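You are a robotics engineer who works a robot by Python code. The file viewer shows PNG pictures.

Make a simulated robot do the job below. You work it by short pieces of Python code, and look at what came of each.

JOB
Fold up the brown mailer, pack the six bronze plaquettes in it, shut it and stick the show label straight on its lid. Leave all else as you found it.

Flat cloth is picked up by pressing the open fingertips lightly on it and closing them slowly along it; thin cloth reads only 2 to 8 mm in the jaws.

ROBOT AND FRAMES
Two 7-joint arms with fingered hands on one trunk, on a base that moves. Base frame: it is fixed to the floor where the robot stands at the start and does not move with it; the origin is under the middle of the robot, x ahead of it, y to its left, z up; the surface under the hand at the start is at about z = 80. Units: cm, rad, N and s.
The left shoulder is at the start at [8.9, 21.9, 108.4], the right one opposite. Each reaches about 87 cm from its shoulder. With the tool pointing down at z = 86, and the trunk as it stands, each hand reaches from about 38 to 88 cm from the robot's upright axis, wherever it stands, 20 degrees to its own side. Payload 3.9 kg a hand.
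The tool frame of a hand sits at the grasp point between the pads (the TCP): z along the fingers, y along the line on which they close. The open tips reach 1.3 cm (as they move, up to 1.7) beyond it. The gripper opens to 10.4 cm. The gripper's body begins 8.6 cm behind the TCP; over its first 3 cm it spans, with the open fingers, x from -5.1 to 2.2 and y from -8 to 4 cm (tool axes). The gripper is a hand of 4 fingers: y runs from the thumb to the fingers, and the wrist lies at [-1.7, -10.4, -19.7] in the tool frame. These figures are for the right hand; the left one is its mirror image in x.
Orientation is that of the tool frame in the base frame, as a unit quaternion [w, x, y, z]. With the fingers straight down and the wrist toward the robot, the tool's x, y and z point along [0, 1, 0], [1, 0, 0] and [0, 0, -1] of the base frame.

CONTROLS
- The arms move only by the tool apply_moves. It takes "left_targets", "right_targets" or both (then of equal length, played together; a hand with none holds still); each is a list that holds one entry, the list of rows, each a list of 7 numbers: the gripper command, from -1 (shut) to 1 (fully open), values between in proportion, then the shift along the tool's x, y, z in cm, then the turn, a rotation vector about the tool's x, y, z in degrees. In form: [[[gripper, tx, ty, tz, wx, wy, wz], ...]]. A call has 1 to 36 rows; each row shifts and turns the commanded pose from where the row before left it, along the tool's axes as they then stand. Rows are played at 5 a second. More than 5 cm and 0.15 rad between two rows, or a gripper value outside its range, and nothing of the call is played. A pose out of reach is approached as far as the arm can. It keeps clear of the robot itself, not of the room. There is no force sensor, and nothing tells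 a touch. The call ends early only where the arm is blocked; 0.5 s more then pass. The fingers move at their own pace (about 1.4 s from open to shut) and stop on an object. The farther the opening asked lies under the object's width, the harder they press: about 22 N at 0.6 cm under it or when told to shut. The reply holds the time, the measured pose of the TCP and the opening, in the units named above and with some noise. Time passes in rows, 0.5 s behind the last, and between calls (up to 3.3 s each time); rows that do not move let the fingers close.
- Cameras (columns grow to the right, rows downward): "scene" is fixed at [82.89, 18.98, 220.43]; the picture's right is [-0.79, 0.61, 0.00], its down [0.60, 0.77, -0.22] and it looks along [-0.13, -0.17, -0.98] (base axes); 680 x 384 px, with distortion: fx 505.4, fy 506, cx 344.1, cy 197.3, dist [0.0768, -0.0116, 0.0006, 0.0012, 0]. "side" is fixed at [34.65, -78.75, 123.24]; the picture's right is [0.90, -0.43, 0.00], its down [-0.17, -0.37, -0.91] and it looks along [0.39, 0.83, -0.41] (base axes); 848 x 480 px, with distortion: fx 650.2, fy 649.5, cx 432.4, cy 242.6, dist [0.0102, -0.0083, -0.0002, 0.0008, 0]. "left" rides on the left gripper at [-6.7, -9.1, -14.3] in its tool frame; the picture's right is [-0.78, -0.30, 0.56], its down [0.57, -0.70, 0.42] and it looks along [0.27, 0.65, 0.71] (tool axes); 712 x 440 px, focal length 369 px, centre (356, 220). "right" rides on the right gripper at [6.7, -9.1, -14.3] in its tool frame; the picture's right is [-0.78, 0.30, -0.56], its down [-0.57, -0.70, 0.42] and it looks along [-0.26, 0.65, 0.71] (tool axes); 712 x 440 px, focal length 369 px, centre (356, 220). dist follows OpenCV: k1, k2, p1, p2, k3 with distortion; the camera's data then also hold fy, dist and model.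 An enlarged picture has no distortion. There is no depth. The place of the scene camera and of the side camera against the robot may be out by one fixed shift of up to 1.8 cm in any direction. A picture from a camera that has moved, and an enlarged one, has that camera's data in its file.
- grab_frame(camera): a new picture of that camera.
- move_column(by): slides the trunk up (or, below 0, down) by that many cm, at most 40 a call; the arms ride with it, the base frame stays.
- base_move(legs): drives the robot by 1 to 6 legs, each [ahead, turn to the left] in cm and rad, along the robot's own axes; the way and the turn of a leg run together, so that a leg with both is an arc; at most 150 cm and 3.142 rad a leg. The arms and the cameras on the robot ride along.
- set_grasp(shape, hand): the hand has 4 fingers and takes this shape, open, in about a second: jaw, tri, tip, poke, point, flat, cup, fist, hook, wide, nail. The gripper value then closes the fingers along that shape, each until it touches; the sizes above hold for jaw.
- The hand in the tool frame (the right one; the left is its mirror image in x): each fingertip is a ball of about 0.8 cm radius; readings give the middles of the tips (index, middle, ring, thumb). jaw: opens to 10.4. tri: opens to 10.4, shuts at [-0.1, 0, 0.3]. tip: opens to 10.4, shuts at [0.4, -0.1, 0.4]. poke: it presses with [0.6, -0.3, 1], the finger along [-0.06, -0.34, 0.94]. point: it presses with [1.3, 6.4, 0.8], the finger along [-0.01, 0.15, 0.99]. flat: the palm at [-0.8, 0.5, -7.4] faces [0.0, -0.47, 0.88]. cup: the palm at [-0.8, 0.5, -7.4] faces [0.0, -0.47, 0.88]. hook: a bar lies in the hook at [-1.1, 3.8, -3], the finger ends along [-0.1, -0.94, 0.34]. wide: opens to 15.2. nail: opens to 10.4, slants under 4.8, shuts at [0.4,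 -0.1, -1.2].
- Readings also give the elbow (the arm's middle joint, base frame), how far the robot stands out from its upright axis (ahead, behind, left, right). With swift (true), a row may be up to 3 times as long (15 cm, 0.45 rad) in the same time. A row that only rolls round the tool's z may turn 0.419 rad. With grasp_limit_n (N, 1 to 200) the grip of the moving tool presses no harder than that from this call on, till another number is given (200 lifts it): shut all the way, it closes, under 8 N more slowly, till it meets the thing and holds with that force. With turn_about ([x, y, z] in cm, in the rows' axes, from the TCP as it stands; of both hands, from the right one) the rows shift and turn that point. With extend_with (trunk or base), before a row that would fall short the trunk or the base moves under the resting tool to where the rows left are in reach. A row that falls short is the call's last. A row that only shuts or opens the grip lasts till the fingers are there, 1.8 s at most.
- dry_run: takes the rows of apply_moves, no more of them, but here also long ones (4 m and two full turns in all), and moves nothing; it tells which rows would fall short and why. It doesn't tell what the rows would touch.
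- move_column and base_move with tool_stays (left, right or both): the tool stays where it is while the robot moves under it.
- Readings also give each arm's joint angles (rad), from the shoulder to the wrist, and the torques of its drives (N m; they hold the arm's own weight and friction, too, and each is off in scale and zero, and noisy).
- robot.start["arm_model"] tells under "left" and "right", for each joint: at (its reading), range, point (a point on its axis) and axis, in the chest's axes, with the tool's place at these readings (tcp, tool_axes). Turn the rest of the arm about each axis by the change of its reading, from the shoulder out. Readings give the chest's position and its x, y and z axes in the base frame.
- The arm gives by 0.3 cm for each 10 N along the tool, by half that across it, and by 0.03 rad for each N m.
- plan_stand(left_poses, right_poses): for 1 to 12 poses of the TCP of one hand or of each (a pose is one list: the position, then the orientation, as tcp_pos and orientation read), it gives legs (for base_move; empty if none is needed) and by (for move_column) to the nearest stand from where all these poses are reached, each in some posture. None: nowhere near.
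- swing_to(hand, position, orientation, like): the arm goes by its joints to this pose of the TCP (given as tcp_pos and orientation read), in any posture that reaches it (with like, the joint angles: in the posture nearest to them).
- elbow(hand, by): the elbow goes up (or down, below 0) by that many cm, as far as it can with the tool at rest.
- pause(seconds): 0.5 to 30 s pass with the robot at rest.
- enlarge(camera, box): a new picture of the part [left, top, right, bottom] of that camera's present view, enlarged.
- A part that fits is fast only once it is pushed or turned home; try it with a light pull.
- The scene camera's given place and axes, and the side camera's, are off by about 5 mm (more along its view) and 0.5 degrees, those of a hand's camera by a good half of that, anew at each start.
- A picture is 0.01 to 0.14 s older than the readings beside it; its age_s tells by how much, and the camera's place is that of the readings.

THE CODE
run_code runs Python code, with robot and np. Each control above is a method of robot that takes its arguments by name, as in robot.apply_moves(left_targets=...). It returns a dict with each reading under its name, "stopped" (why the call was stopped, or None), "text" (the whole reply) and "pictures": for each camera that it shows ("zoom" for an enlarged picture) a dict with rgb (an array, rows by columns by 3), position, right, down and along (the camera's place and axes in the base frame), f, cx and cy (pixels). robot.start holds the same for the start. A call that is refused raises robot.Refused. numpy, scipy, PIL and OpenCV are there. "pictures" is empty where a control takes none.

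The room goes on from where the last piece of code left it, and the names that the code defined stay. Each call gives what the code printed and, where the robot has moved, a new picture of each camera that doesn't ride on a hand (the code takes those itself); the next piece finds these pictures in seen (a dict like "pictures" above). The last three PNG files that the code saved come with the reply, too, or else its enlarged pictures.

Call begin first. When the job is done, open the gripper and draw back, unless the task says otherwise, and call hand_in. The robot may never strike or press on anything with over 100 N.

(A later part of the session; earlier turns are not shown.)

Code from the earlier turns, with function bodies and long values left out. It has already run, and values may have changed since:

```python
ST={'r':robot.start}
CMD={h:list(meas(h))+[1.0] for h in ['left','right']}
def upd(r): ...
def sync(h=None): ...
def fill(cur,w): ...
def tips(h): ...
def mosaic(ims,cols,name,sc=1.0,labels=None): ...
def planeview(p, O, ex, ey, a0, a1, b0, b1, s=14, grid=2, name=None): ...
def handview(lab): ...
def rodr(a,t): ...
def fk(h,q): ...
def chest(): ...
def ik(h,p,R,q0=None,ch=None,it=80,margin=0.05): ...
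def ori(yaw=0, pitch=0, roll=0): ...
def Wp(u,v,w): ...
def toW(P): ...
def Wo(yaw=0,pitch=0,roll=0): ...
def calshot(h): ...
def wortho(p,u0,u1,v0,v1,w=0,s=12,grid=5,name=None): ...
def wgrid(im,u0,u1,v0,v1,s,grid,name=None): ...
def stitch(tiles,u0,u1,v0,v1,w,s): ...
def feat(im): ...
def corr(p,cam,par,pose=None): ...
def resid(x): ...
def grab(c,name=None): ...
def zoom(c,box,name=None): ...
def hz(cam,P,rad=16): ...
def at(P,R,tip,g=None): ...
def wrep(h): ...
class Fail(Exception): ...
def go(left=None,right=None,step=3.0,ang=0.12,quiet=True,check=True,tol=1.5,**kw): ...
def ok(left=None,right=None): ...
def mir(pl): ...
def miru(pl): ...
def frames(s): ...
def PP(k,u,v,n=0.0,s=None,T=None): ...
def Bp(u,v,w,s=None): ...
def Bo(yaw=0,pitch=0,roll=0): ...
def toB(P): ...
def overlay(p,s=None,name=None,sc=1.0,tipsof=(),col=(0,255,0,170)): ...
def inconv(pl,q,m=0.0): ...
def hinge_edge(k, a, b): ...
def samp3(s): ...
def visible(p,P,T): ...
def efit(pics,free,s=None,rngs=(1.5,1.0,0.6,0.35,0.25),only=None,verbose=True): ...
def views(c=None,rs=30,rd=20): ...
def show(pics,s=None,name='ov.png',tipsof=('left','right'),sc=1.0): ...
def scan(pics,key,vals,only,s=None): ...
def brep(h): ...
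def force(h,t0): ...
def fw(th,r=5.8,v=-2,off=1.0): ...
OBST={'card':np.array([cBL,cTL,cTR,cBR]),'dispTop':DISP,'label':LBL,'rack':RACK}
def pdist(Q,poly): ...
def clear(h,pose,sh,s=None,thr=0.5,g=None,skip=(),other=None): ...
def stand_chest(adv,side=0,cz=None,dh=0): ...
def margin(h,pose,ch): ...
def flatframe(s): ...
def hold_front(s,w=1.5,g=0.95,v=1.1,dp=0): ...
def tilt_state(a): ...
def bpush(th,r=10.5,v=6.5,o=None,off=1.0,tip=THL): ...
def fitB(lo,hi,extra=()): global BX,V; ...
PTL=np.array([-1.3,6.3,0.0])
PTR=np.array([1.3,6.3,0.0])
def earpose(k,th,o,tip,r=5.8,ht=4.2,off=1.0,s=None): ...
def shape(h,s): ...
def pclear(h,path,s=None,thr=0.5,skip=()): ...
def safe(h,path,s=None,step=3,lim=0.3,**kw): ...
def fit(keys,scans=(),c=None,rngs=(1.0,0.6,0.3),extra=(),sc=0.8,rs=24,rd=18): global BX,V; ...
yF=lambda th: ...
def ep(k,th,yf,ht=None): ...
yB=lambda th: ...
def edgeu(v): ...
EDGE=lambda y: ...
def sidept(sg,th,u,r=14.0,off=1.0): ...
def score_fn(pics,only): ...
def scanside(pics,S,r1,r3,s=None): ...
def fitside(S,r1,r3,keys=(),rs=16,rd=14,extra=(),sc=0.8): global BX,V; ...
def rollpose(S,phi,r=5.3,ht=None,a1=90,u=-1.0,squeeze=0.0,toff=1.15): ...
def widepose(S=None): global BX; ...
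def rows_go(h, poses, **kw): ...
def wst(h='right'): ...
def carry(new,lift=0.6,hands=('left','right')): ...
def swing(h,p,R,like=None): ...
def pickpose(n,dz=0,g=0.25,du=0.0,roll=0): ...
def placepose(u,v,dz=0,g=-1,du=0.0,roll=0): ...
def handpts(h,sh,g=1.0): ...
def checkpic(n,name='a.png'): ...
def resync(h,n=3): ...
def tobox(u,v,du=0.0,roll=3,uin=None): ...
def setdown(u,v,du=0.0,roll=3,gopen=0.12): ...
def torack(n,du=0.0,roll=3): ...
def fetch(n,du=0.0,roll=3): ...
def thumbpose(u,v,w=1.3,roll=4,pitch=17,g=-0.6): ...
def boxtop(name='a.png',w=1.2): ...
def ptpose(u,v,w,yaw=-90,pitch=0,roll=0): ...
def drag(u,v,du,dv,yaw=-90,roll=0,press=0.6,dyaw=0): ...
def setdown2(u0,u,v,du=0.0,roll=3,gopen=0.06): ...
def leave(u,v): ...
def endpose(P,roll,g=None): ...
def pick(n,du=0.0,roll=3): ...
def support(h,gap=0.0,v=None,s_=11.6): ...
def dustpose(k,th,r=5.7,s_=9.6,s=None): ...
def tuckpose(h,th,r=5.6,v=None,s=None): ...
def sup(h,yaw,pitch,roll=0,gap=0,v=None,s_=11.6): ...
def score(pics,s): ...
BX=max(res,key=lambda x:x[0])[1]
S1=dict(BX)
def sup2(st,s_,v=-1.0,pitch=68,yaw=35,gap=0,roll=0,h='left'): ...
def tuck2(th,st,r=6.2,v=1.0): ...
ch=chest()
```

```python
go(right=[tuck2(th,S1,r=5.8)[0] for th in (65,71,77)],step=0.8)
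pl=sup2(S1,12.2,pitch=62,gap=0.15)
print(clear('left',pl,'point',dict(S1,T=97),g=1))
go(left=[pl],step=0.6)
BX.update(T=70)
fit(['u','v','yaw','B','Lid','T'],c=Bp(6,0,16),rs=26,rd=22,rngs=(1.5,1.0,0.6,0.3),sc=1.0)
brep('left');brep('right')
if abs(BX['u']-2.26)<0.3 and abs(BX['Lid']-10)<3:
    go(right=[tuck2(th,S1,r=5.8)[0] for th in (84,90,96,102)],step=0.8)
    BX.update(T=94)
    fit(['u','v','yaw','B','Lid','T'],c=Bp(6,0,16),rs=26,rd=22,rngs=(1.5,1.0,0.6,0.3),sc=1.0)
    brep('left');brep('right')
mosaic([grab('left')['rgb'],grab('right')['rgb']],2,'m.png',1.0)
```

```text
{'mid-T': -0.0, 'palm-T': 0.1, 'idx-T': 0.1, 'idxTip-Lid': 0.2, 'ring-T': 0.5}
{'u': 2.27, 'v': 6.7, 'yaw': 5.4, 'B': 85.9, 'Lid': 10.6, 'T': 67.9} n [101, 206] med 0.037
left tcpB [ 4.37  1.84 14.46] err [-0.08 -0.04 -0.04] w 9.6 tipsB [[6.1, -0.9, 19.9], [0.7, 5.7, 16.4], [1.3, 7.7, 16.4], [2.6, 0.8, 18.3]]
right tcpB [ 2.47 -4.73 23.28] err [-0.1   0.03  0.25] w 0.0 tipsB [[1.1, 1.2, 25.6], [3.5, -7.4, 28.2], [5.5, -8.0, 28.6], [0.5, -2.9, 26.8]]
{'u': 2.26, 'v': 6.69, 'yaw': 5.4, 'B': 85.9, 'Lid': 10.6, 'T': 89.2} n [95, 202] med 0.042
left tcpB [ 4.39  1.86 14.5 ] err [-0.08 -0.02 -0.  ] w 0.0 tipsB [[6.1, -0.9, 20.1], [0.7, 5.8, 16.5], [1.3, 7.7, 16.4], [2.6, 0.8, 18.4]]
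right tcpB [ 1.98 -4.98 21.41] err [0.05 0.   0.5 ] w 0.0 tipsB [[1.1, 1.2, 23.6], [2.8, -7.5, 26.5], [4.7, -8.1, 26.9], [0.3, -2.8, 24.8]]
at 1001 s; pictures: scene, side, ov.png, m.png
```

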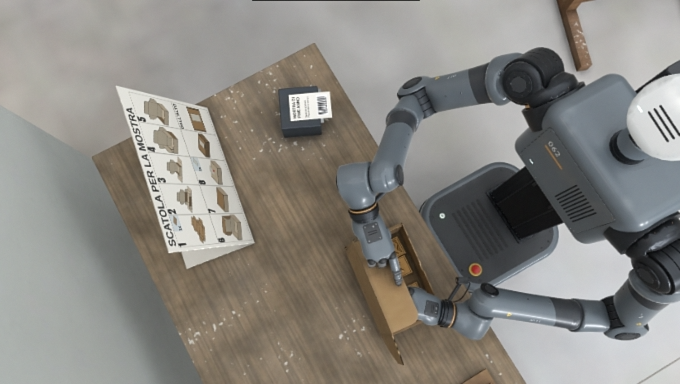

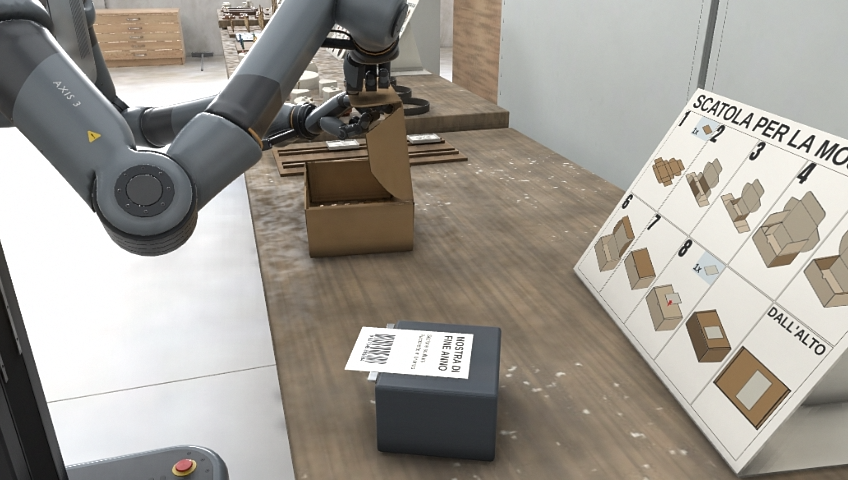

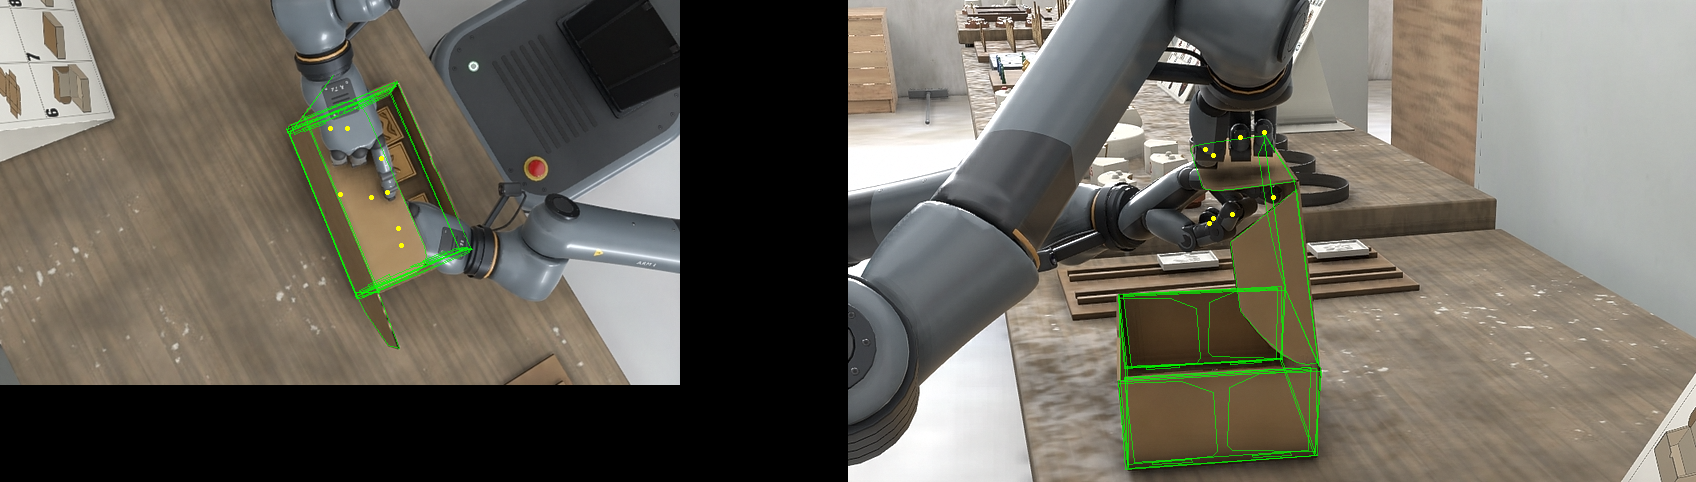

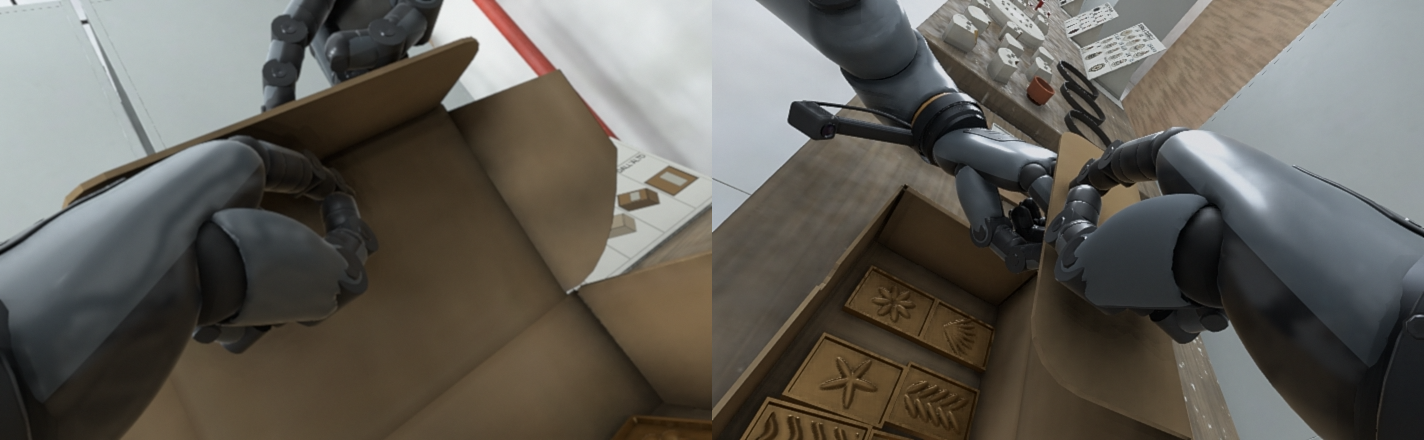

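```python
go(right=[tuck2(th,S1,r=5.8)[0] for th in (106,109)],step=0.6)
BX.update(T=96)
fit(['Lid','T'],c=Bp(6,0,16),rs=26,rd=22,rngs=(1.0,0.6,0.3),sc=1.0)
go(right=[tuck2(th,S1,r=5.8)[0] for th in (100,90,80,70,60,50,42)],step=1.2)
p,R,g=CMD['right'];Bv=frames(BX)['base'][0]
go(right=[(p+Bv@[0,-3,4],R,None),(p+Bv@[-2,-20,4],Bo(70,30),None)])
BX.update(T=62,Lid=2,B=87)
p,R,g=CMD['left']
safe('left',[(p+Bv@[-3,2,2],R,None),(p+Bv@[-7,10,7],Bo(-45,50),None)],lim=0.0)
fit(['u','v','yaw','B','Lid','T','DR','DL'],scans=[('T',45,80,None)],c=Bp(6,0,16),rs=26,rd=22,rngs=(1.0,0.6,0.3),sc=1.0)
brep('left');brep('right')
```

```text
{'Lid': 10.7, 'T': 94.7} n [96, 199] med 0.045
{'u': 2.25, 'v': 6.72, 'yaw': 5.6, 'B': 88.2, 'Lid': -0.1, 'T': 63.2, 'DR': 59.3, 'DL': 2.6} n [167, 222] med 0.031
left tcpB [-2.64 11.91 21.5 ] err [-0.15  0.05 -0.  ] w 0.0 tipsB [[-0.6, 8.1, 26.3], [-5.2, 16.0, 24.5], [-4.3, 17.8, 24.6], [-4.0, 10.6, 25.5]]
right tcpB [  3.21 -24.47  29.61] err [ 0.12 -0.1   0.21] w 9.6 tipsB [[3.9, -18.8, 32.7], [3.0, -28.0, 34.1], [4.7, -29.2, 34.4], [1.9, -22.5, 33.3]]
at 1007 s; pictures: scene, side, ov.png
```

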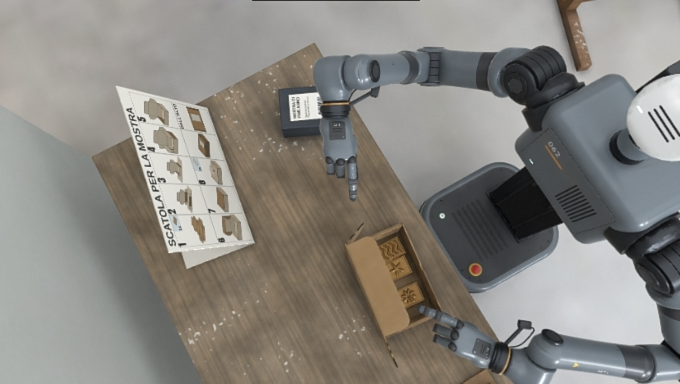

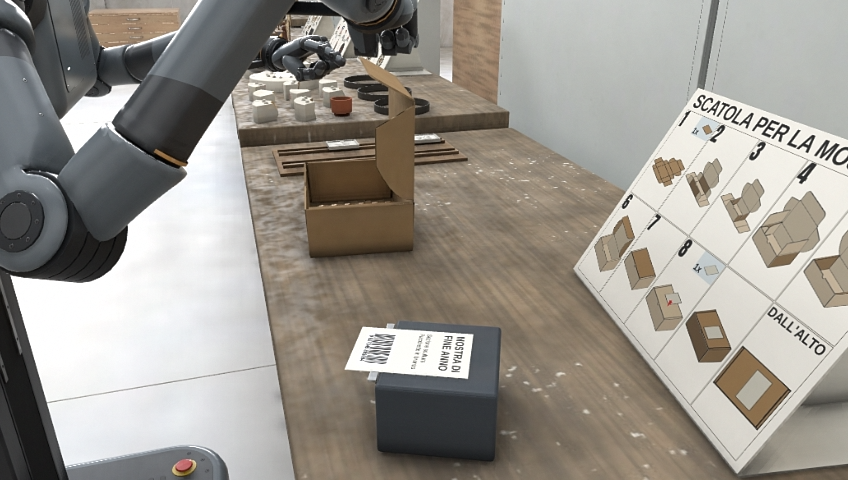

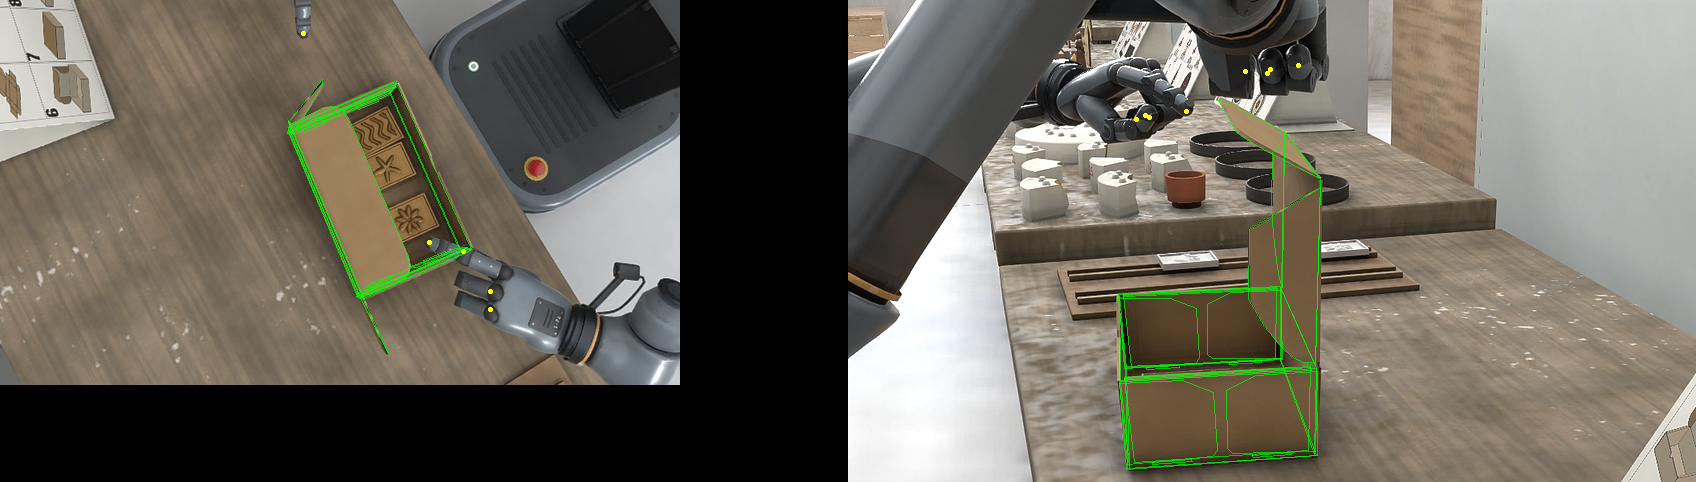

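```python
print(toB(chest()[0]))
ch=chest()
print([round(margin('left',dustpose('DL',th)[0],ch),2) for th in (-15,0,50,97)],margin('right',support('right',0,v=2.5),ch))
pr=[(Bp(-3,-14,24),Bo(45,50),None),support('right',5,v=1.5),support('right',0.1,v=2.5)]
p,R,g=dustpose('DL',-15)[0];Bv=frames(BX)['base'][0]
pl=[(Bp(-2,26,24),Bo(-60,42),None),(Bp(9,30,22),Bo(-80,38),None),(p+Bv@[1,4,1],R,None),(p,R,None)]
larc=[dustpose('DL',th) for th in np.arange(-5,98,6)]
print(ok(left=pl+[a[0] for a in larc]),pclear('left',pl))
print(ok(right=pr),pclear('right',pr))
for ps,st in larc[::4]+larc[-1:]: print(round(st['DL']),clear('left',ps,'point',st,other=('right',(pr[-1][0],pr[-1][1],1),'point')),clear('right',pr[-1],'point',st))
print(list(OBST))
```

```text
[-50.51  -5.81  39.64]
[np.float64(-0.33), np.float64(-0.23), np.float64(0.34), np.float64(0.55)] 0.5759041342915666
n=30 left hand would fall short: row 9, 10 (row 9: the arm is stretched; short by 3.2 cm and 0.087 rad; another posture of the arm reaches the last pose; with extend_with the  {}
n=11 right hand would fall short: row 4 (row 4: joint 4, 5 at its end (1 is at the shoulder); short by 0.9 cm and 0.035 rad; another posture of the arm reaches the last pose;  {'idxTip-Lid': 0.1}
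-5 {'idxTip-DL': 0.0, 'idx-DL': -0.0} {'idxTip-Lid': 0.1}
19 {'idxTip-DL': 0.0, 'idx-DL': 0.3} {'idxTip-Lid': 0.1}
43 {'idxTip-DL': 0.0} {'idxTip-Lid': 0.1}
67 {'idxTip-DL': 0.0} {'idxTip-Lid': 0.1}
91 {'idxTip-DL': 0.0} {'idxTip-Lid': 0.1}
97 {'idxTip-DL': 0.0} {'idxTip-Lid': 0.1}
['card', 'dispTop', 'label', 'rack', 'disp0', 'disp1', 'disp2', 'disp3', 'bench2']
at 1007 s; pictures: scene, side
```

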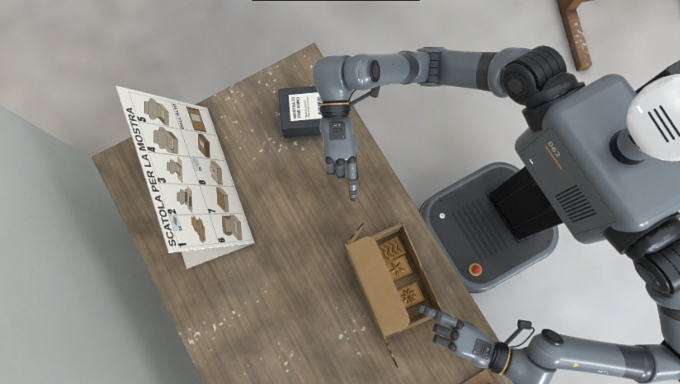

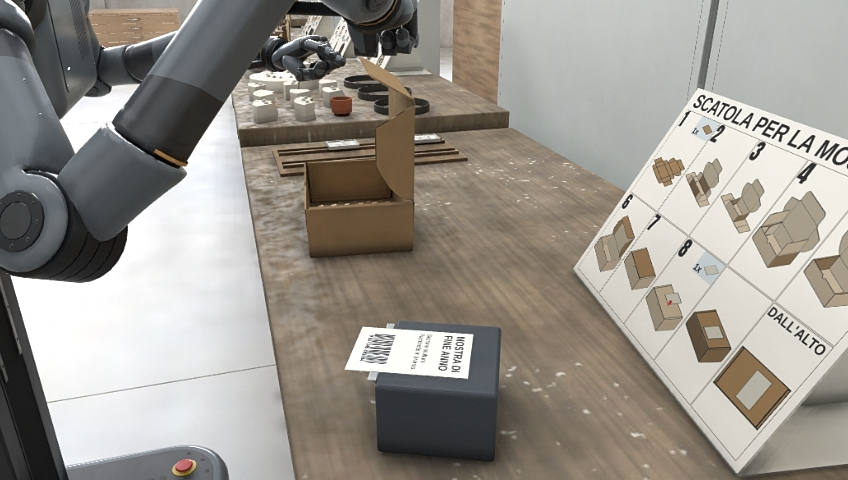

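```python
pl=[(Bp(-4,20,26),Bo(-45,42),None),(Bp(-4,22,33),Bo(-45,35),None)]
pr=[(Bp(0,-30,33),Bo(45,35),None)]
print(pclear('left',pl),pclear('right',pr))
go(left=pl);go(right=pr)
print([k for k in ST['r'].keys()])
print(ST['r']['text'])
```

```text
{} {}
['stopped', 'text', 'time', 'left_tcp_pos', 'left_orientation', 'left_width', 'left_shape', 'left_fingertips', 'left_joint angles', 'left_joint torques', 'left_elbow', 'right_tcp_pos', 'right_orientation', 'right_width', 'right_shape', 'right_fingertips', 'right_joint angles', 'right_joint torques', 'right_elbow', "right joints allow a turn about the tool's z of", 'trunk travel left (down, up)', 'robot x, y, heading', 'stands out', 'chest position', 'chest axes', 'pictures']
time: 1011.2
left_tcp_pos: [70.64, 43.2, 112.99]
left_orientation: [0.291, 0.921, 0.247, 0.078]
left_width: 0.0
left_shape: point
left_fingertips: [[-1.28, 6.34, 0.02], [1.09, -0.71, -5.53], [3.0, -1.04, -6.1], [-1.87, 3.01, -2.59]]
left_joint angles: [-0.113, 1.187, 0.424, 2.334, 1.864, -0.841, -0.351]
left_joint torques: [4.92, 7.23, 7.89, 1.08, -0.25, 1.32, 0.12]
left_elbow: [33.48, 76.44, 109.87]
right_tcp_pos: [60.82, -8.11, 113.21]
right_orientation: [0.152, 0.478, 0.825, 0.26]
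right_width: 9.6
right_shape: point
right_fingertips: [[1.32, 6.38, 0.08], [-1.03, -0.69, -5.54], [-3.0, -1.03, -6.15], [1.84, 3.07, -2.55]]
right_joint angles: [0.003, 0.621, 0.625, 2.421, 1.464, -1.358, -0.244]
right_joint torques: [7.27, 8.57, 4.64, 3.3, -0.08, 1.03, 0.09]
right_elbow: [21.61, -13.16, 97.14]
right joints allow a turn about the tool's z of: [0.175, -3.316]
trunk travel left (down, up): [-64.8, 29.2]
robot x, y, heading: [18.45, 28.62, -0.149]
stands out: [53.0, 24.4, 57.3, 48.2]
chest position: [18.51, 28.35, 119.68]
chest axes: [[0.9889, -0.1488, -0.0007], [0.1488, 0.9889, 0.0], [0.0007, -0.0001, 1.0]]
at 1011 s; pictures: scene, side
```

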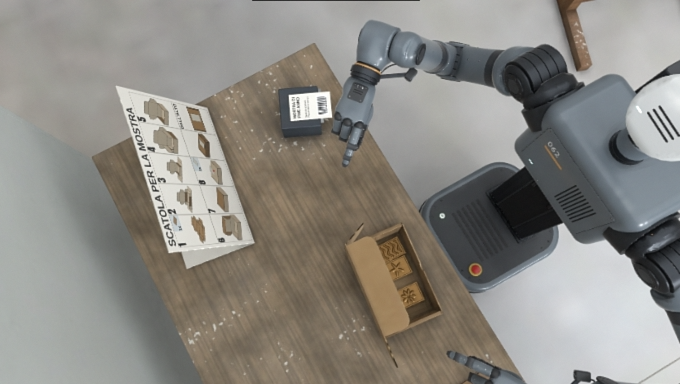

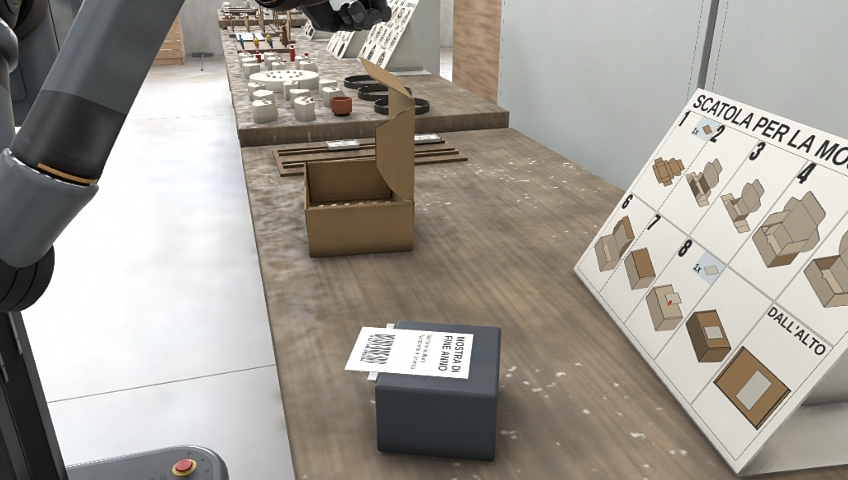

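```python
def legs_to(tgt,hd,a):
    x,y,h=ST['r']['robot x, y, heading']
    d=np.array(tgt[:2])-[x,y]
    A=np.array([[np.cos(a),np.cos(hd)],[np.sin(a),np.sin(hd)]]);l=np.linalg.solve(A,d)
    return [[0,float(a-h)],[float(l[0]),0],[0,float(hd-a)],[float(l[1]),0]]
Bv=frames(BX)['base'][0];hd=np.arctan2(Bv[1,0],Bv[0,0]);tg=Bp(-49,0,0)
L=legs_to(tg,hd,hd-0.36);print(tg,hd,L)
upd(robot.base_move(legs=L[:3]));sync();print(ST['r']['robot x, y, heading'],ST['r']['stopped'])
x,y,h=ST['r']['robot x, y, heading'];d=np.array(tg[:2])-[x,y]
upd(robot.base_move(legs=[[float(d@[np.cos(h),np.sin(h)]),float(hd-h)]]));sync();print(ST['r']['robot x, y, heading'],ST['r']['stopped'],toB(chest()[0]))
brep('left');brep('right')
```

```text
[21.32 33.69 80.  ] -0.2648344028786707 [[0, -0.47583440287867074], [-16.02386496671095, 0], [0, 0.36000000000000004], [16.4433216305926, 0]]
[5.37, 37.76, -0.262] None
[21.58, 33.39, -0.267] None [-48.68  -0.04  39.51]
left tcpB [ 0.54 22.17 32.96] err [0. 0. 0.] w 0.0 tipsB [[2.8, 17.3, 36.6], [-0.9, 25.8, 37.1], [0.2, 27.4, 37.4], [-0.3, 20.2, 36.8]]
right tcpB [ -1.49 -30.12  32.97] err [0. 0. 0.] w 9.6 tipsB [[1.8, -25.8, 36.6], [-3.8, -33.2, 37.1], [-3.1, -35.2, 37.4], [-1.8, -28.0, 36.8]]
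at 1017 s; pictures: scene, side
```

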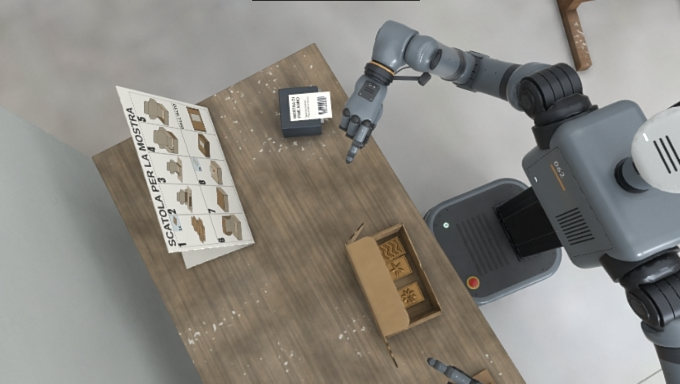

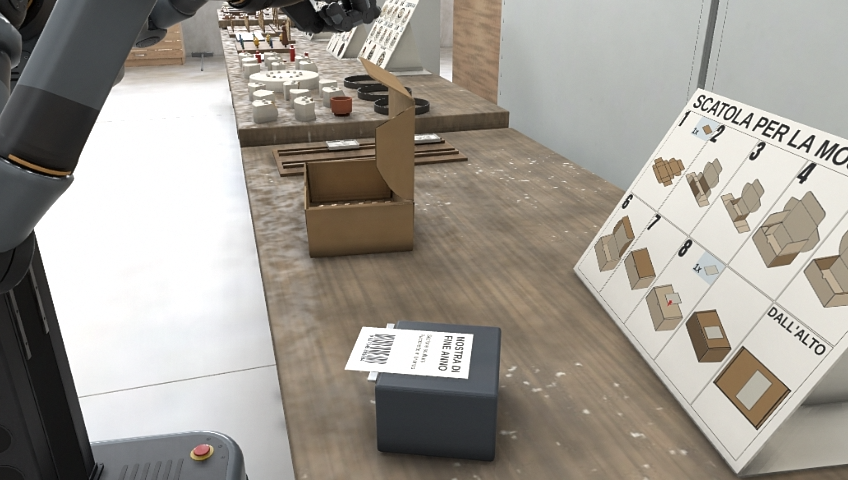

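```python
fit(['u','v','yaw','B','Lid','T','DR','DL'],c=Bp(6,0,16),rs=26,rd=22,rngs=(0.6,0.3),sc=1.0)
Bv=frames(BX)['base'][0]
p,R,g=dustpose('DL',-15)[0]
pl=[(Bp(9,30,24),Bo(-80,38),None),(p+Bv@[1,4,1],R,None),(p,R,None)]
larc=[dustpose('DL',th) for th in np.arange(-5,98,6)]
print(ok(left=pl+[a[0] for a in larc]),pclear('left',pl))
for mid in [[(Bp(-2,-20,23),Bo(50,45),None)],[(Bp(-3,-18,20),Bo(40,55),None)],[(Bp(-2,-16,24),Bo(40,55),None)],[]]:
    pr=mid+[support('right',5,v=0.5),support('right',0.1,v=2.0)]
    print(ok(right=pr),pclear('right',pr))
```

```text
{'u': 2.25, 'v': 6.75, 'yaw': 5.6, 'B': 88.7, 'Lid': -0.8, 'T': 63.2, 'DR': 59.1, 'DL': 2.4} n [186, 222] med 0.03
OK {}
OK {'idxTip-Lid': 0.1}
OK {'idxTip-Lid': 0.1}
OK {'idxTip-Lid': 0.1}
n=11 right hand would fall short: row 7, 8, 9, 10, 11 (row 7: joint 1, 2 at its end (1 is at the shoulder); short by 0.6 cm and 0.0 rad; another posture of the arm reaches the {'idxTip-T': -0.3, 'idxTip-Lid': 0.1, 'idx-T': 0.2}
at 1017 s; pictures: scene, side, ov.png
```

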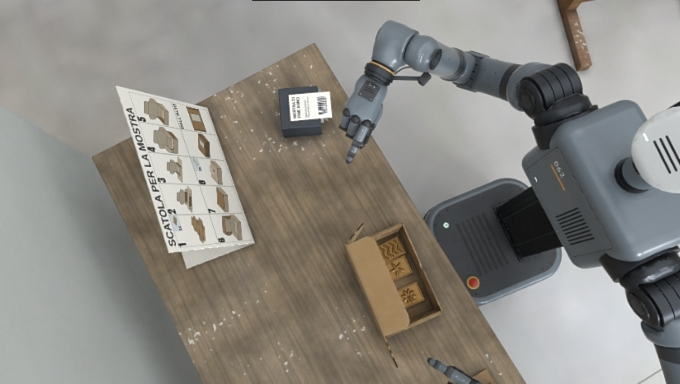

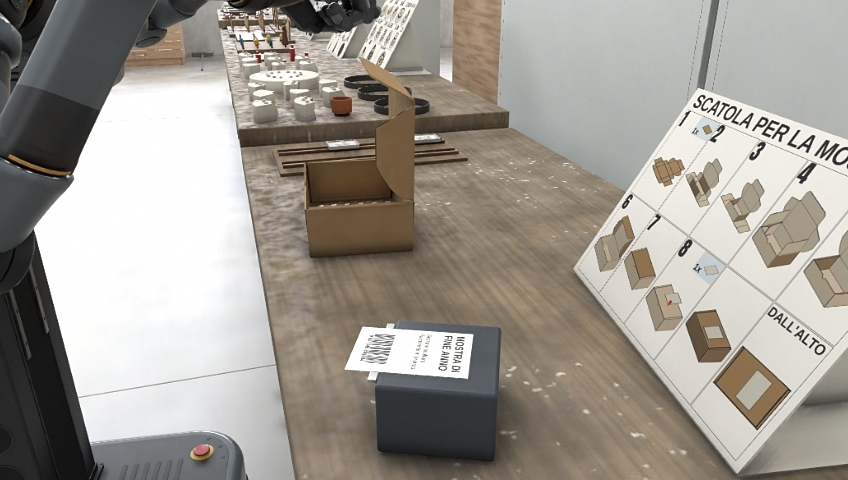

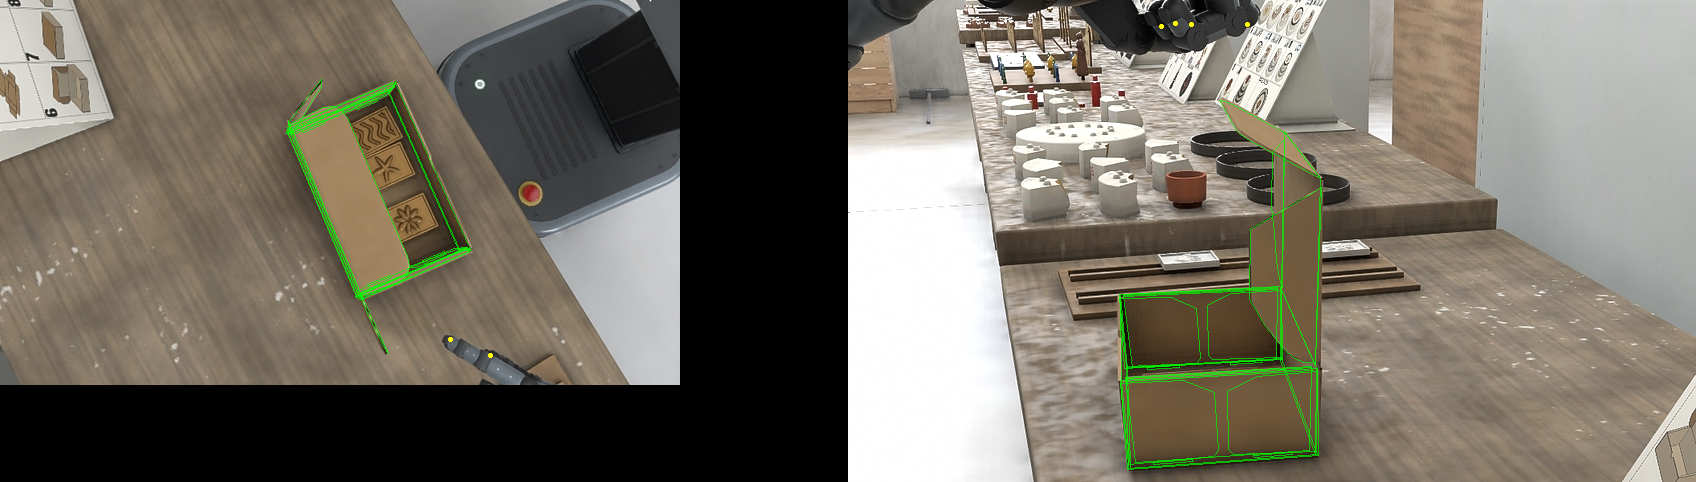

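```python
pr=[(Bp(-3,-18,20),Bo(40,55),None),support('right',5,v=0.5),support('right',0.15,v=4.0)]
safe('right',pr,lim=0.0)
safe('left',pl,lim=0.1)
go(left=[a[0] for a in larc[:11]],step=1.0)
brep('left');brep('right')
BX['DL']=54
fit(['u','v','yaw','B','Lid','DL'],c=Bp(6,0,16),rs=26,rd=22,rngs=(1.0,0.6,0.3),sc=1.0)
mosaic([grab('left')['rgb'],grab('right')['rgb']],2,'m.png',1.0)
```

```text
left tcpB [ 5.5  20.42 14.07] err [-0.1   0.04  0.14] w 9.62 tipsB [[4.3, 15.5, 17.9], [6.5, 24.4, 18.0], [8.4, 25.1, 18.2], [3.7, 19.6, 18.0]]
right tcpB [ 5.35  1.21 14.43] err [-0.12  0.19  0.07] w 0.0 tipsB [[7.4, 4.3, 19.8], [1.8, -2.6, 16.8], [2.4, -4.6, 16.8], [3.8, 2.4, 18.4]]
{'u': 2.27, 'v': 6.67, 'yaw': 5.6, 'B': 88.2, 'Lid': 1.2, 'DL': 52.9} n [156, 214] med 0.038
at 1027 s; pictures: scene, side, ov.png, m.png
```

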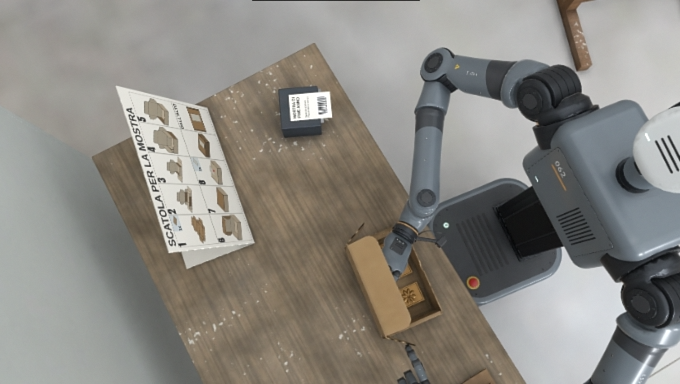

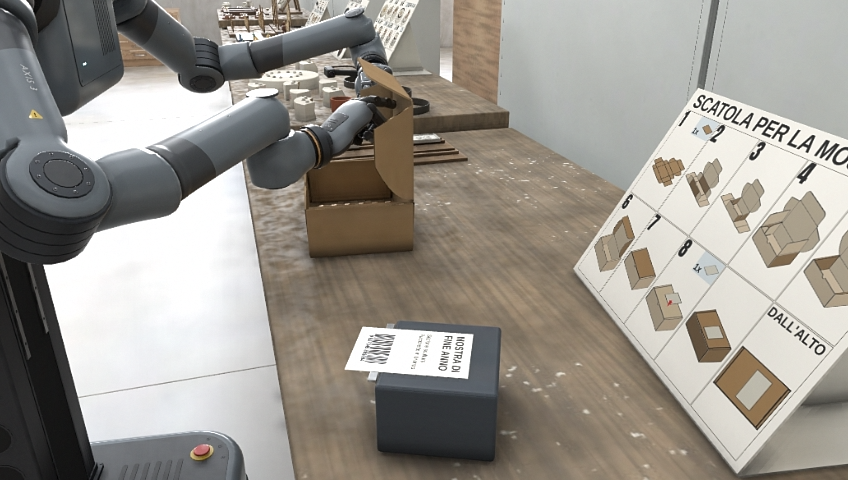

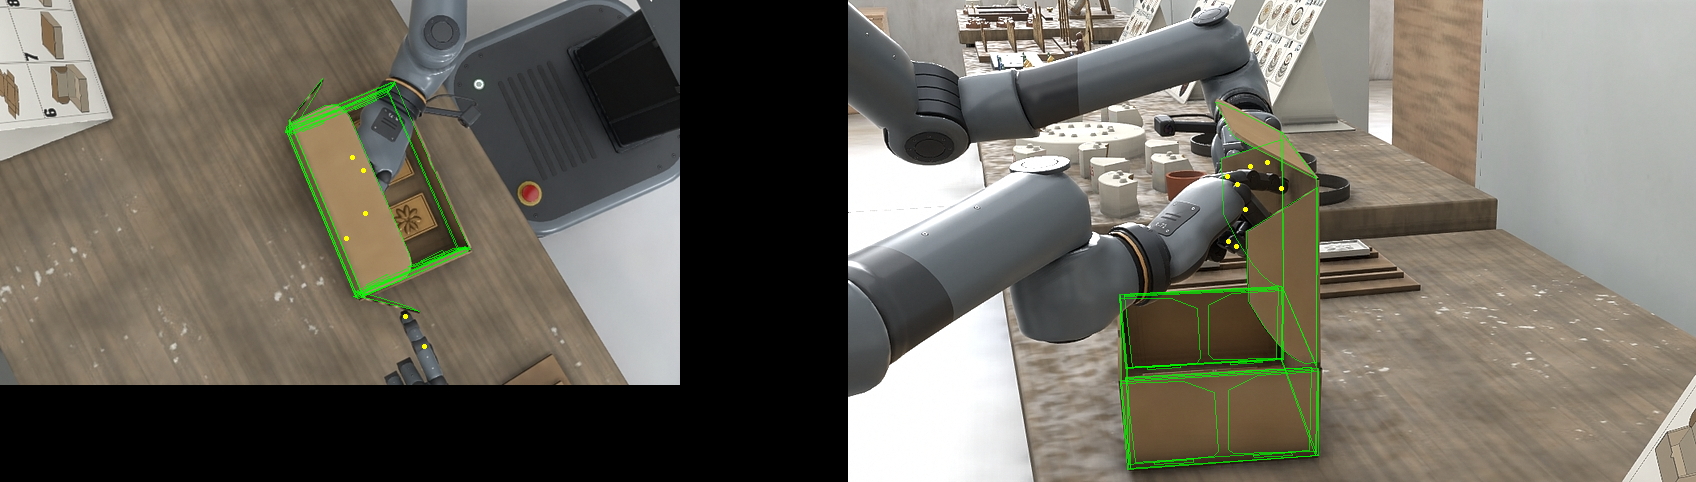

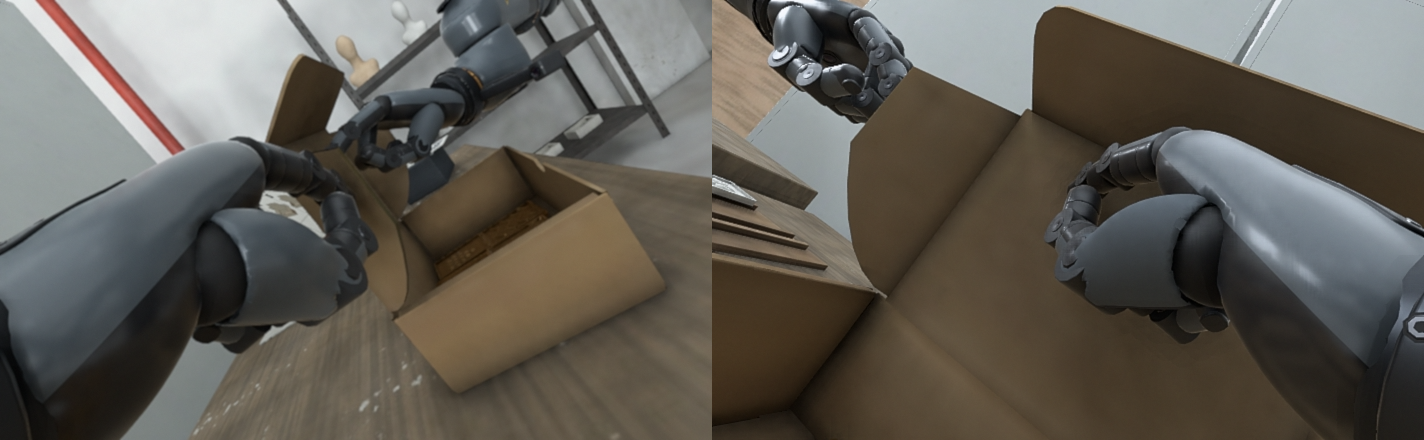

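```python
go(left=[a[0] for a in larc[11:]],step=1.0)
BX['DL']=96
fit(['B','Lid','DL'],c=Bp(6,0,16),rs=26,rd=22,rngs=(1.0,0.6,0.3),sc=1.0)
brep('left')
go(left=[a[0] for a in larc[::-1][1:10]],step=1.5)
p,R,g=CMD['left'];BX['DL']=60
safe('left',[(p+Bv@[1,4,2],R,None),(Bp(4,27,24),Bo(-60,35),None)],lim=0.0)
safe('right',[support('right',5,v=0.5),(Bp(-3,-18,20),Bo(40,55),None),(Bp(0,-27,24),Bo(55,38),None)],lim=0.0)
fit(['u','v','yaw','B','Lid','T','DR','DL','F'],scans=[('DL',45,80,None)],c=Bp(6,0,16),rs=26,rd=22,rngs=(1.0,0.6,0.3),sc=1.0)
```

```text
{'B': 88.3, 'Lid': 0.9, 'DL': 92.3} n [143, 217] med 0.045
left tcpB [ 3.35 16.78 14.09] err [-0.08  0.02  0.09] w 0.02 tipsB [[2.7, 11.7, 18.0], [4.0, 20.9, 18.0], [5.8, 21.7, 18.2], [1.6, 15.8, 18.0]]
{'u': 2.2, 'v': 6.74, 'yaw': 5.6, 'B': 88.3, 'Lid': 0.4, 'T': 58.3, 'DR': 57.2, 'DL': 58.1, 'F': 89.4} n [185, 194] med 0.032
at 1036 s; pictures: scene, side, ov.png
```

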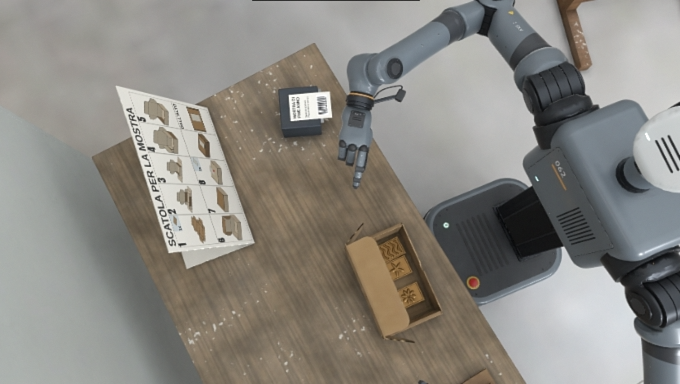

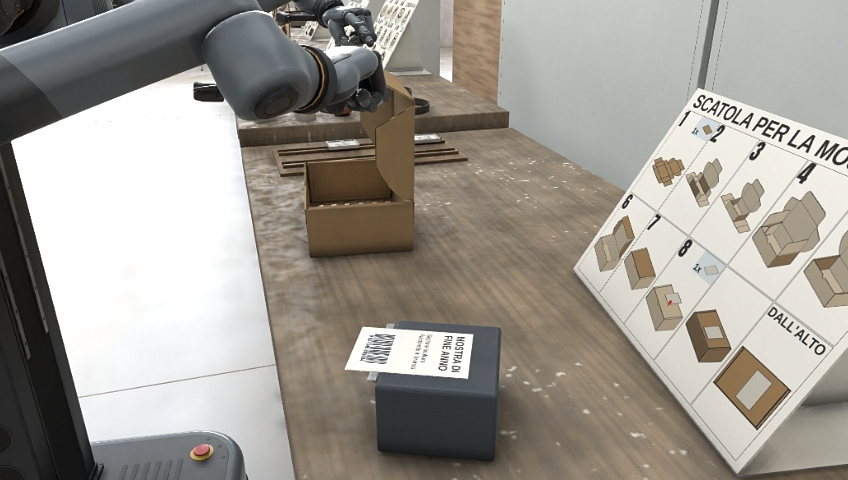

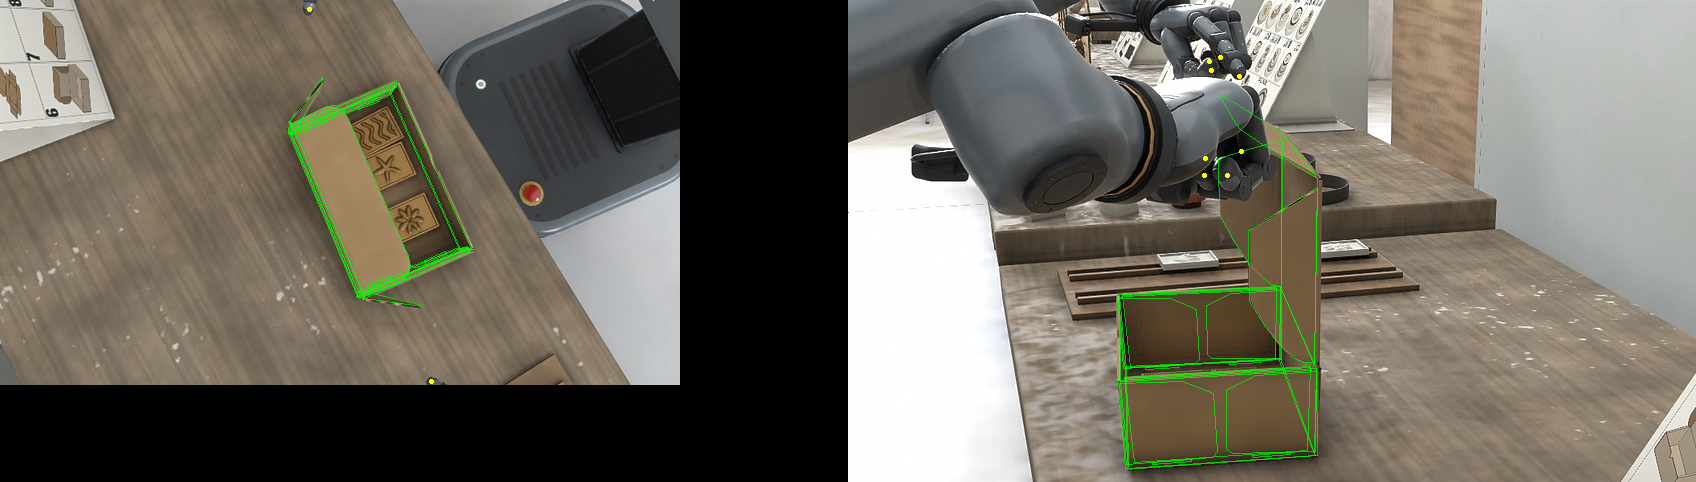

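```python
def jawtips(h,g):
    f=(g+1)/2;L=lambda a,b:np.array(a,float)*(1-f)+np.array(b,float)*f
    P=np.array([L((0.7,0.8,0.4),(1.2,5.9,0.3)),L((-1.1,0.8,0.4),(-1.1,6,0.4)),L((-3,0.8,0),(-3.5,6,0)),L((0,-0.9,0.3),(0,-6,0.1))])
    return P*([-1,1,1] if h=='left' else 1)
def corner(h,st,th=95,beta=40,gam=15,r=4.3,s_=11.8,g=0.15,JT=None,off=1.0):
    sg=1 if h=='left' else -1;k='DL' if sg>0 else 'DR';st=dict(st);st[k]=th;T=frames(st)
    es,ev,en=T['Lid'][0].T;b=np.radians(beta)
    y=-np.cos(b)*en-sg*np.sin(b)*ev;z=np.sin(b)*en-sg*np.cos(b)*ev;c=np.radians(gam);z=np.cos(c)*z-np.sin(c)*es
    R=np.stack([np.cross(y,z),y,z],1);JT=jawtips(h,g) if JT is None else JT
    P=PP(k,15.9+s_,sg*(11.3+r),-off,T=T)
    return (P-R@JT[3],R,g),st
def lidc(P,st):
    R,t=frames(st)['Lid'];return ((np.atleast_2d(P)-t)@R-[15.9,0,0]).round(2)
ch=chest();S0=dict(BX,T=62)
for beta,gam,g in [(40,0,0.1),(40,20,0.1),(35,20,0.0),(30,20,-0.05),(30,35,-0.05)]:
    print(beta,gam,g)
    ps,st=corner('right',S0,beta=beta,gam=gam,g=g);print('  tips',lidc(ps[0]+jawtips('right',g)@ps[1].T,st).tolist())
    for L_ in (0,30,60):
        ps,st=corner('right',dict(S0,Lid=L_,DL=95),beta=beta,gam=gam,g=g);pl_,_=corner('left',st,beta=beta,gam=gam,g=g)
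        print('  ',L_,round(margin('right',ps,ch),2),round(margin('left',pl_,ch),2),clear('right',ps,'jaw',st,thr=0.9))
```

```text
40 0 0.1
  tips [[12.77, -7.1, -1.13], [10.7, -7.03, -1.14], [8.52, -7.33, -1.39], [11.8, -11.92, 4.37]]
   0 0.48 0.48 {'thTip-DR': 0.0, 'midTip-Lid': 0.2, 'idxTip-Lid': 0.2, 'ringTip-Lid': 0.4}
   30 0.56 0.56 {'thTip-DR': 0.0, 'midTip-Lid': 0.2, 'idxTip-Lid': 0.2, 'ringTip-Lid': 0.4}
   60 0.62 0.62 {'thTip-DR': 0.0, 'midTip-Lid': 0.2, 'idxTip-Lid': 0.2, 'ringTip-Lid': 0.4}
40 20 0.1
  tips [[12.66, -6.86, -0.92], [10.69, -7.32, -1.39], [8.79, -8.18, -2.11], [11.8, -11.92, 4.37]]
   0 0.58 0.58 {'idxTip-Lid': -0.0, 'thTip-DR': 0.0, 'midTip-Lid': 0.4, 'idx-Lid': 0.7, 'th-DR': 0.9}
   30 0.67 0.67 {'idxTip-Lid': -0.0, 'thTip-DR': 0.0, 'midTip-Lid': 0.4, 'idx-Lid': 0.7, 'th-DR': 0.9}
   60 0.48 0.48 {'idxTip-Lid': -0.0, 'thTip-DR': 0.0, 'midTip-Lid': 0.4, 'idx-Lid': 0.7, 'th-DR': 0.9}
35 20 0.0
  tips [[12.64, -7.64, -0.93], [10.7, -8.15, -1.35], [8.81, -9.06, -1.99], [11.8, -11.92, 4.37]]
   0 0.66 0.65 {'idxTip-Lid': -0.0, 'thTip-DR': 0.0, 'midTip-Lid': 0.4, 'idx-Lid': 0.7}
   30 0.62 0.62 {'idxTip-Lid': -0.0, 'thTip-DR': 0.0, 'midTip-Lid': 0.4, 'idx-Lid': 0.7}
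   60 0.49 0.49 {'idxTip-Lid': -0.0, 'thTip-DR': 0.0, 'midTip-Lid': 0.4, 'idx-Lid': 0.7}
30 20 -0.05
  tips [[12.63, -8.25, -1.07], [10.7, -8.79, -1.43], [8.83, -9.75, -1.99], [11.8, -11.92, 4.37]]
   0 0.74 0.73 {'thTip-DR': 0.0, 'idxTip-Lid': 0.1, 'midTip-Lid': 0.5, 'idx-Lid': 0.8}
   30 0.57 0.58 {'thTip-DR': 0.0, 'idxTip-Lid': 0.1, 'midTip-Lid': 0.5, 'idx-Lid': 0.8}
   60 0.5 0.5 {'thTip-DR': 0.0, 'idxTip-Lid': 0.1, 'midTip-Lid': 0.5, 'idx-Lid': 0.8}
30 35 -0.05
  tips [[12.48, -8.08, -0.97], [10.79, -9.03, -1.57], [9.27, -10.38, -2.35], [11.8, -11.92, 4.37]]
   0 0.76 0.76 {'idxTip-Lid': -0.0, 'thTip-DR': 0.0, 'midTip-Lid': 0.6, 'idx-Lid': 0.6, 'th-DR': 0.9}
   30 0.38 0.38 {'idxTip-Lid': -0.0, 'thTip-DR': 0.0, 'midTip-Lid': 0.6, 'idx-Lid': 0.6, 'th-DR': 0.9}
   60 0.29 0.29 {'idxTip-Lid': -0.0, 'thTip-DR': 0.0, 'midTip-Lid': 0.6, 'idx-Lid': 0.6, 'th-DR': 0.9}
at 1036 s; pictures: none, as the robot has not moved
```

```python
shape('left','jaw');shape('right','jaw')
G=0.03
go(left=[(None,None,G)],right=[(None,None,G)]);upd(robot.pause(seconds=1.0))
JT={h:np.array(ST['r'][h+'_fingertips']) for h in ('left','right')};print(JT)
KW=dict(beta=37,gam=12,g=G)
paths={}
for h in ('left','right'):
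    ps,st=corner(h,S0,JT=JT[h],**KW);print(h,lidc(ps[0]+JT[h]@ps[1].T,st).tolist())
    ps,st=corner(h,S0,th=44,JT=JT[h],**KW);sg=1 if h=='left' else -1
    paths[h]=[(ps[0]+Bv@[1,sg*8,2],ps[1],G),ps];print(toB(ps[0]),pclear(h,paths[h],S0,thr=1.0),ok(**{h:paths[h]}))
```

```text
{'left': array([[-1.01,  3.42,  0.4 ],
       [ 1.06,  3.54,  0.37],
       [ 3.37,  3.47, -0.06],
       [ 0.  , -3.57,  0.32]]), 'right': array([[ 0.96,  3.48,  0.42],
       [-1.05,  3.52,  0.41],
       [-3.28,  3.46, -0.03],
       [ 0.06, -3.62,  0.35]])}
left [[12.77, 7.48, -1.04], [10.75, 7.78, -1.41], [8.58, 8.54, -1.9], [11.8, 11.92, 4.37]]
[ 9.3  13.19 19.91] {} OK
right [[12.67, -7.44, -1.15], [10.7, -7.76, -1.44], [8.61, -8.51, -1.93], [11.8, -11.92, 4.37]]
[  9.36 -13.19  19.86] {} OK
at 1041 s; pictures: scene, side
```

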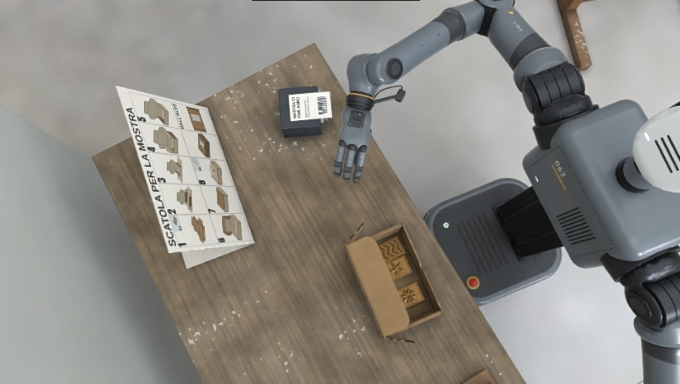

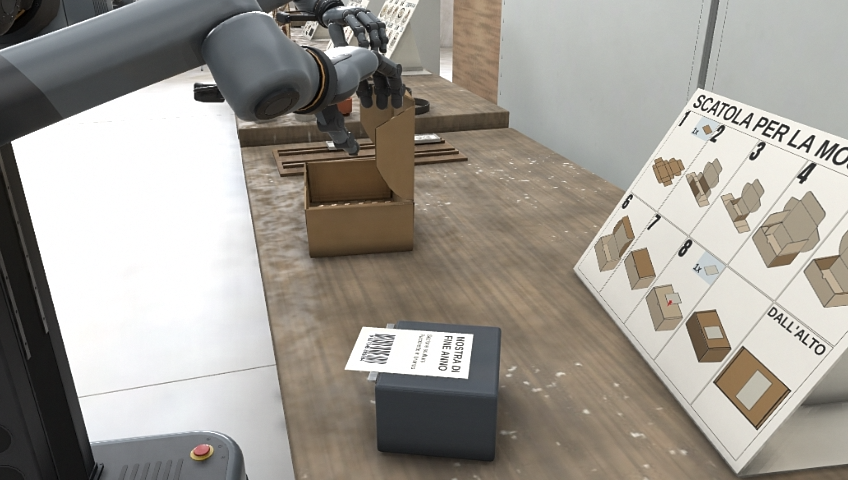

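```python
go(left=paths['left'],right=paths['right'],step=2.5)
def both(st,th,**k): return {h:corner(h,st,th=th,JT=JT[h],**dict(KW,**k))[0] for h in ('left','right')}
seq=[both(S0,th) for th in (52,60,68,76,84,91,98)]
go(left=[s['left'] for s in seq],right=[s['right'] for s in seq],step=0.5)
BX.update(DL=94,DR=94,T=62)
fit(['u','v','yaw','B','Lid','DR','DL'],c=Bp(6,0,16),rs=26,rd=22,rngs=(0.6,0.3),sc=1.0)
for h in ('left','right'): brep(h);print(lidc(tips(h),BX).tolist())
mosaic([grab('left')['rgb'],grab('right')['rgb']],2,'m.png',1.0)
```

```text
Traceback (most recent call last):
  File "code43", line 16, in fit
    V=views(Bp(0,0,4) if c is None else c,rs,rd)+list(extra);s=dict(BX)
      ~~~~~^^^^^^^^^^^^^^^^^^^^^^^^^^^^^^^^^^^^^
  File "code21", line 65, in views
    return [hz('scene',c,rs),hz('side',c,rd)]
            ~~^^^^^^^^^^^^^^
  File "code13", line 14, in hz
    c=proj(base,P); k=base['f']*rad/np.linalg.norm(P-base['position'])
  File "code4", line 7, in proj
    P=np.asarray(P,float); d=P-p['position']
                               ~^^^^^^^^^^^^
KeyError: 'position'
at 1048 s; pictures: scene, side
```

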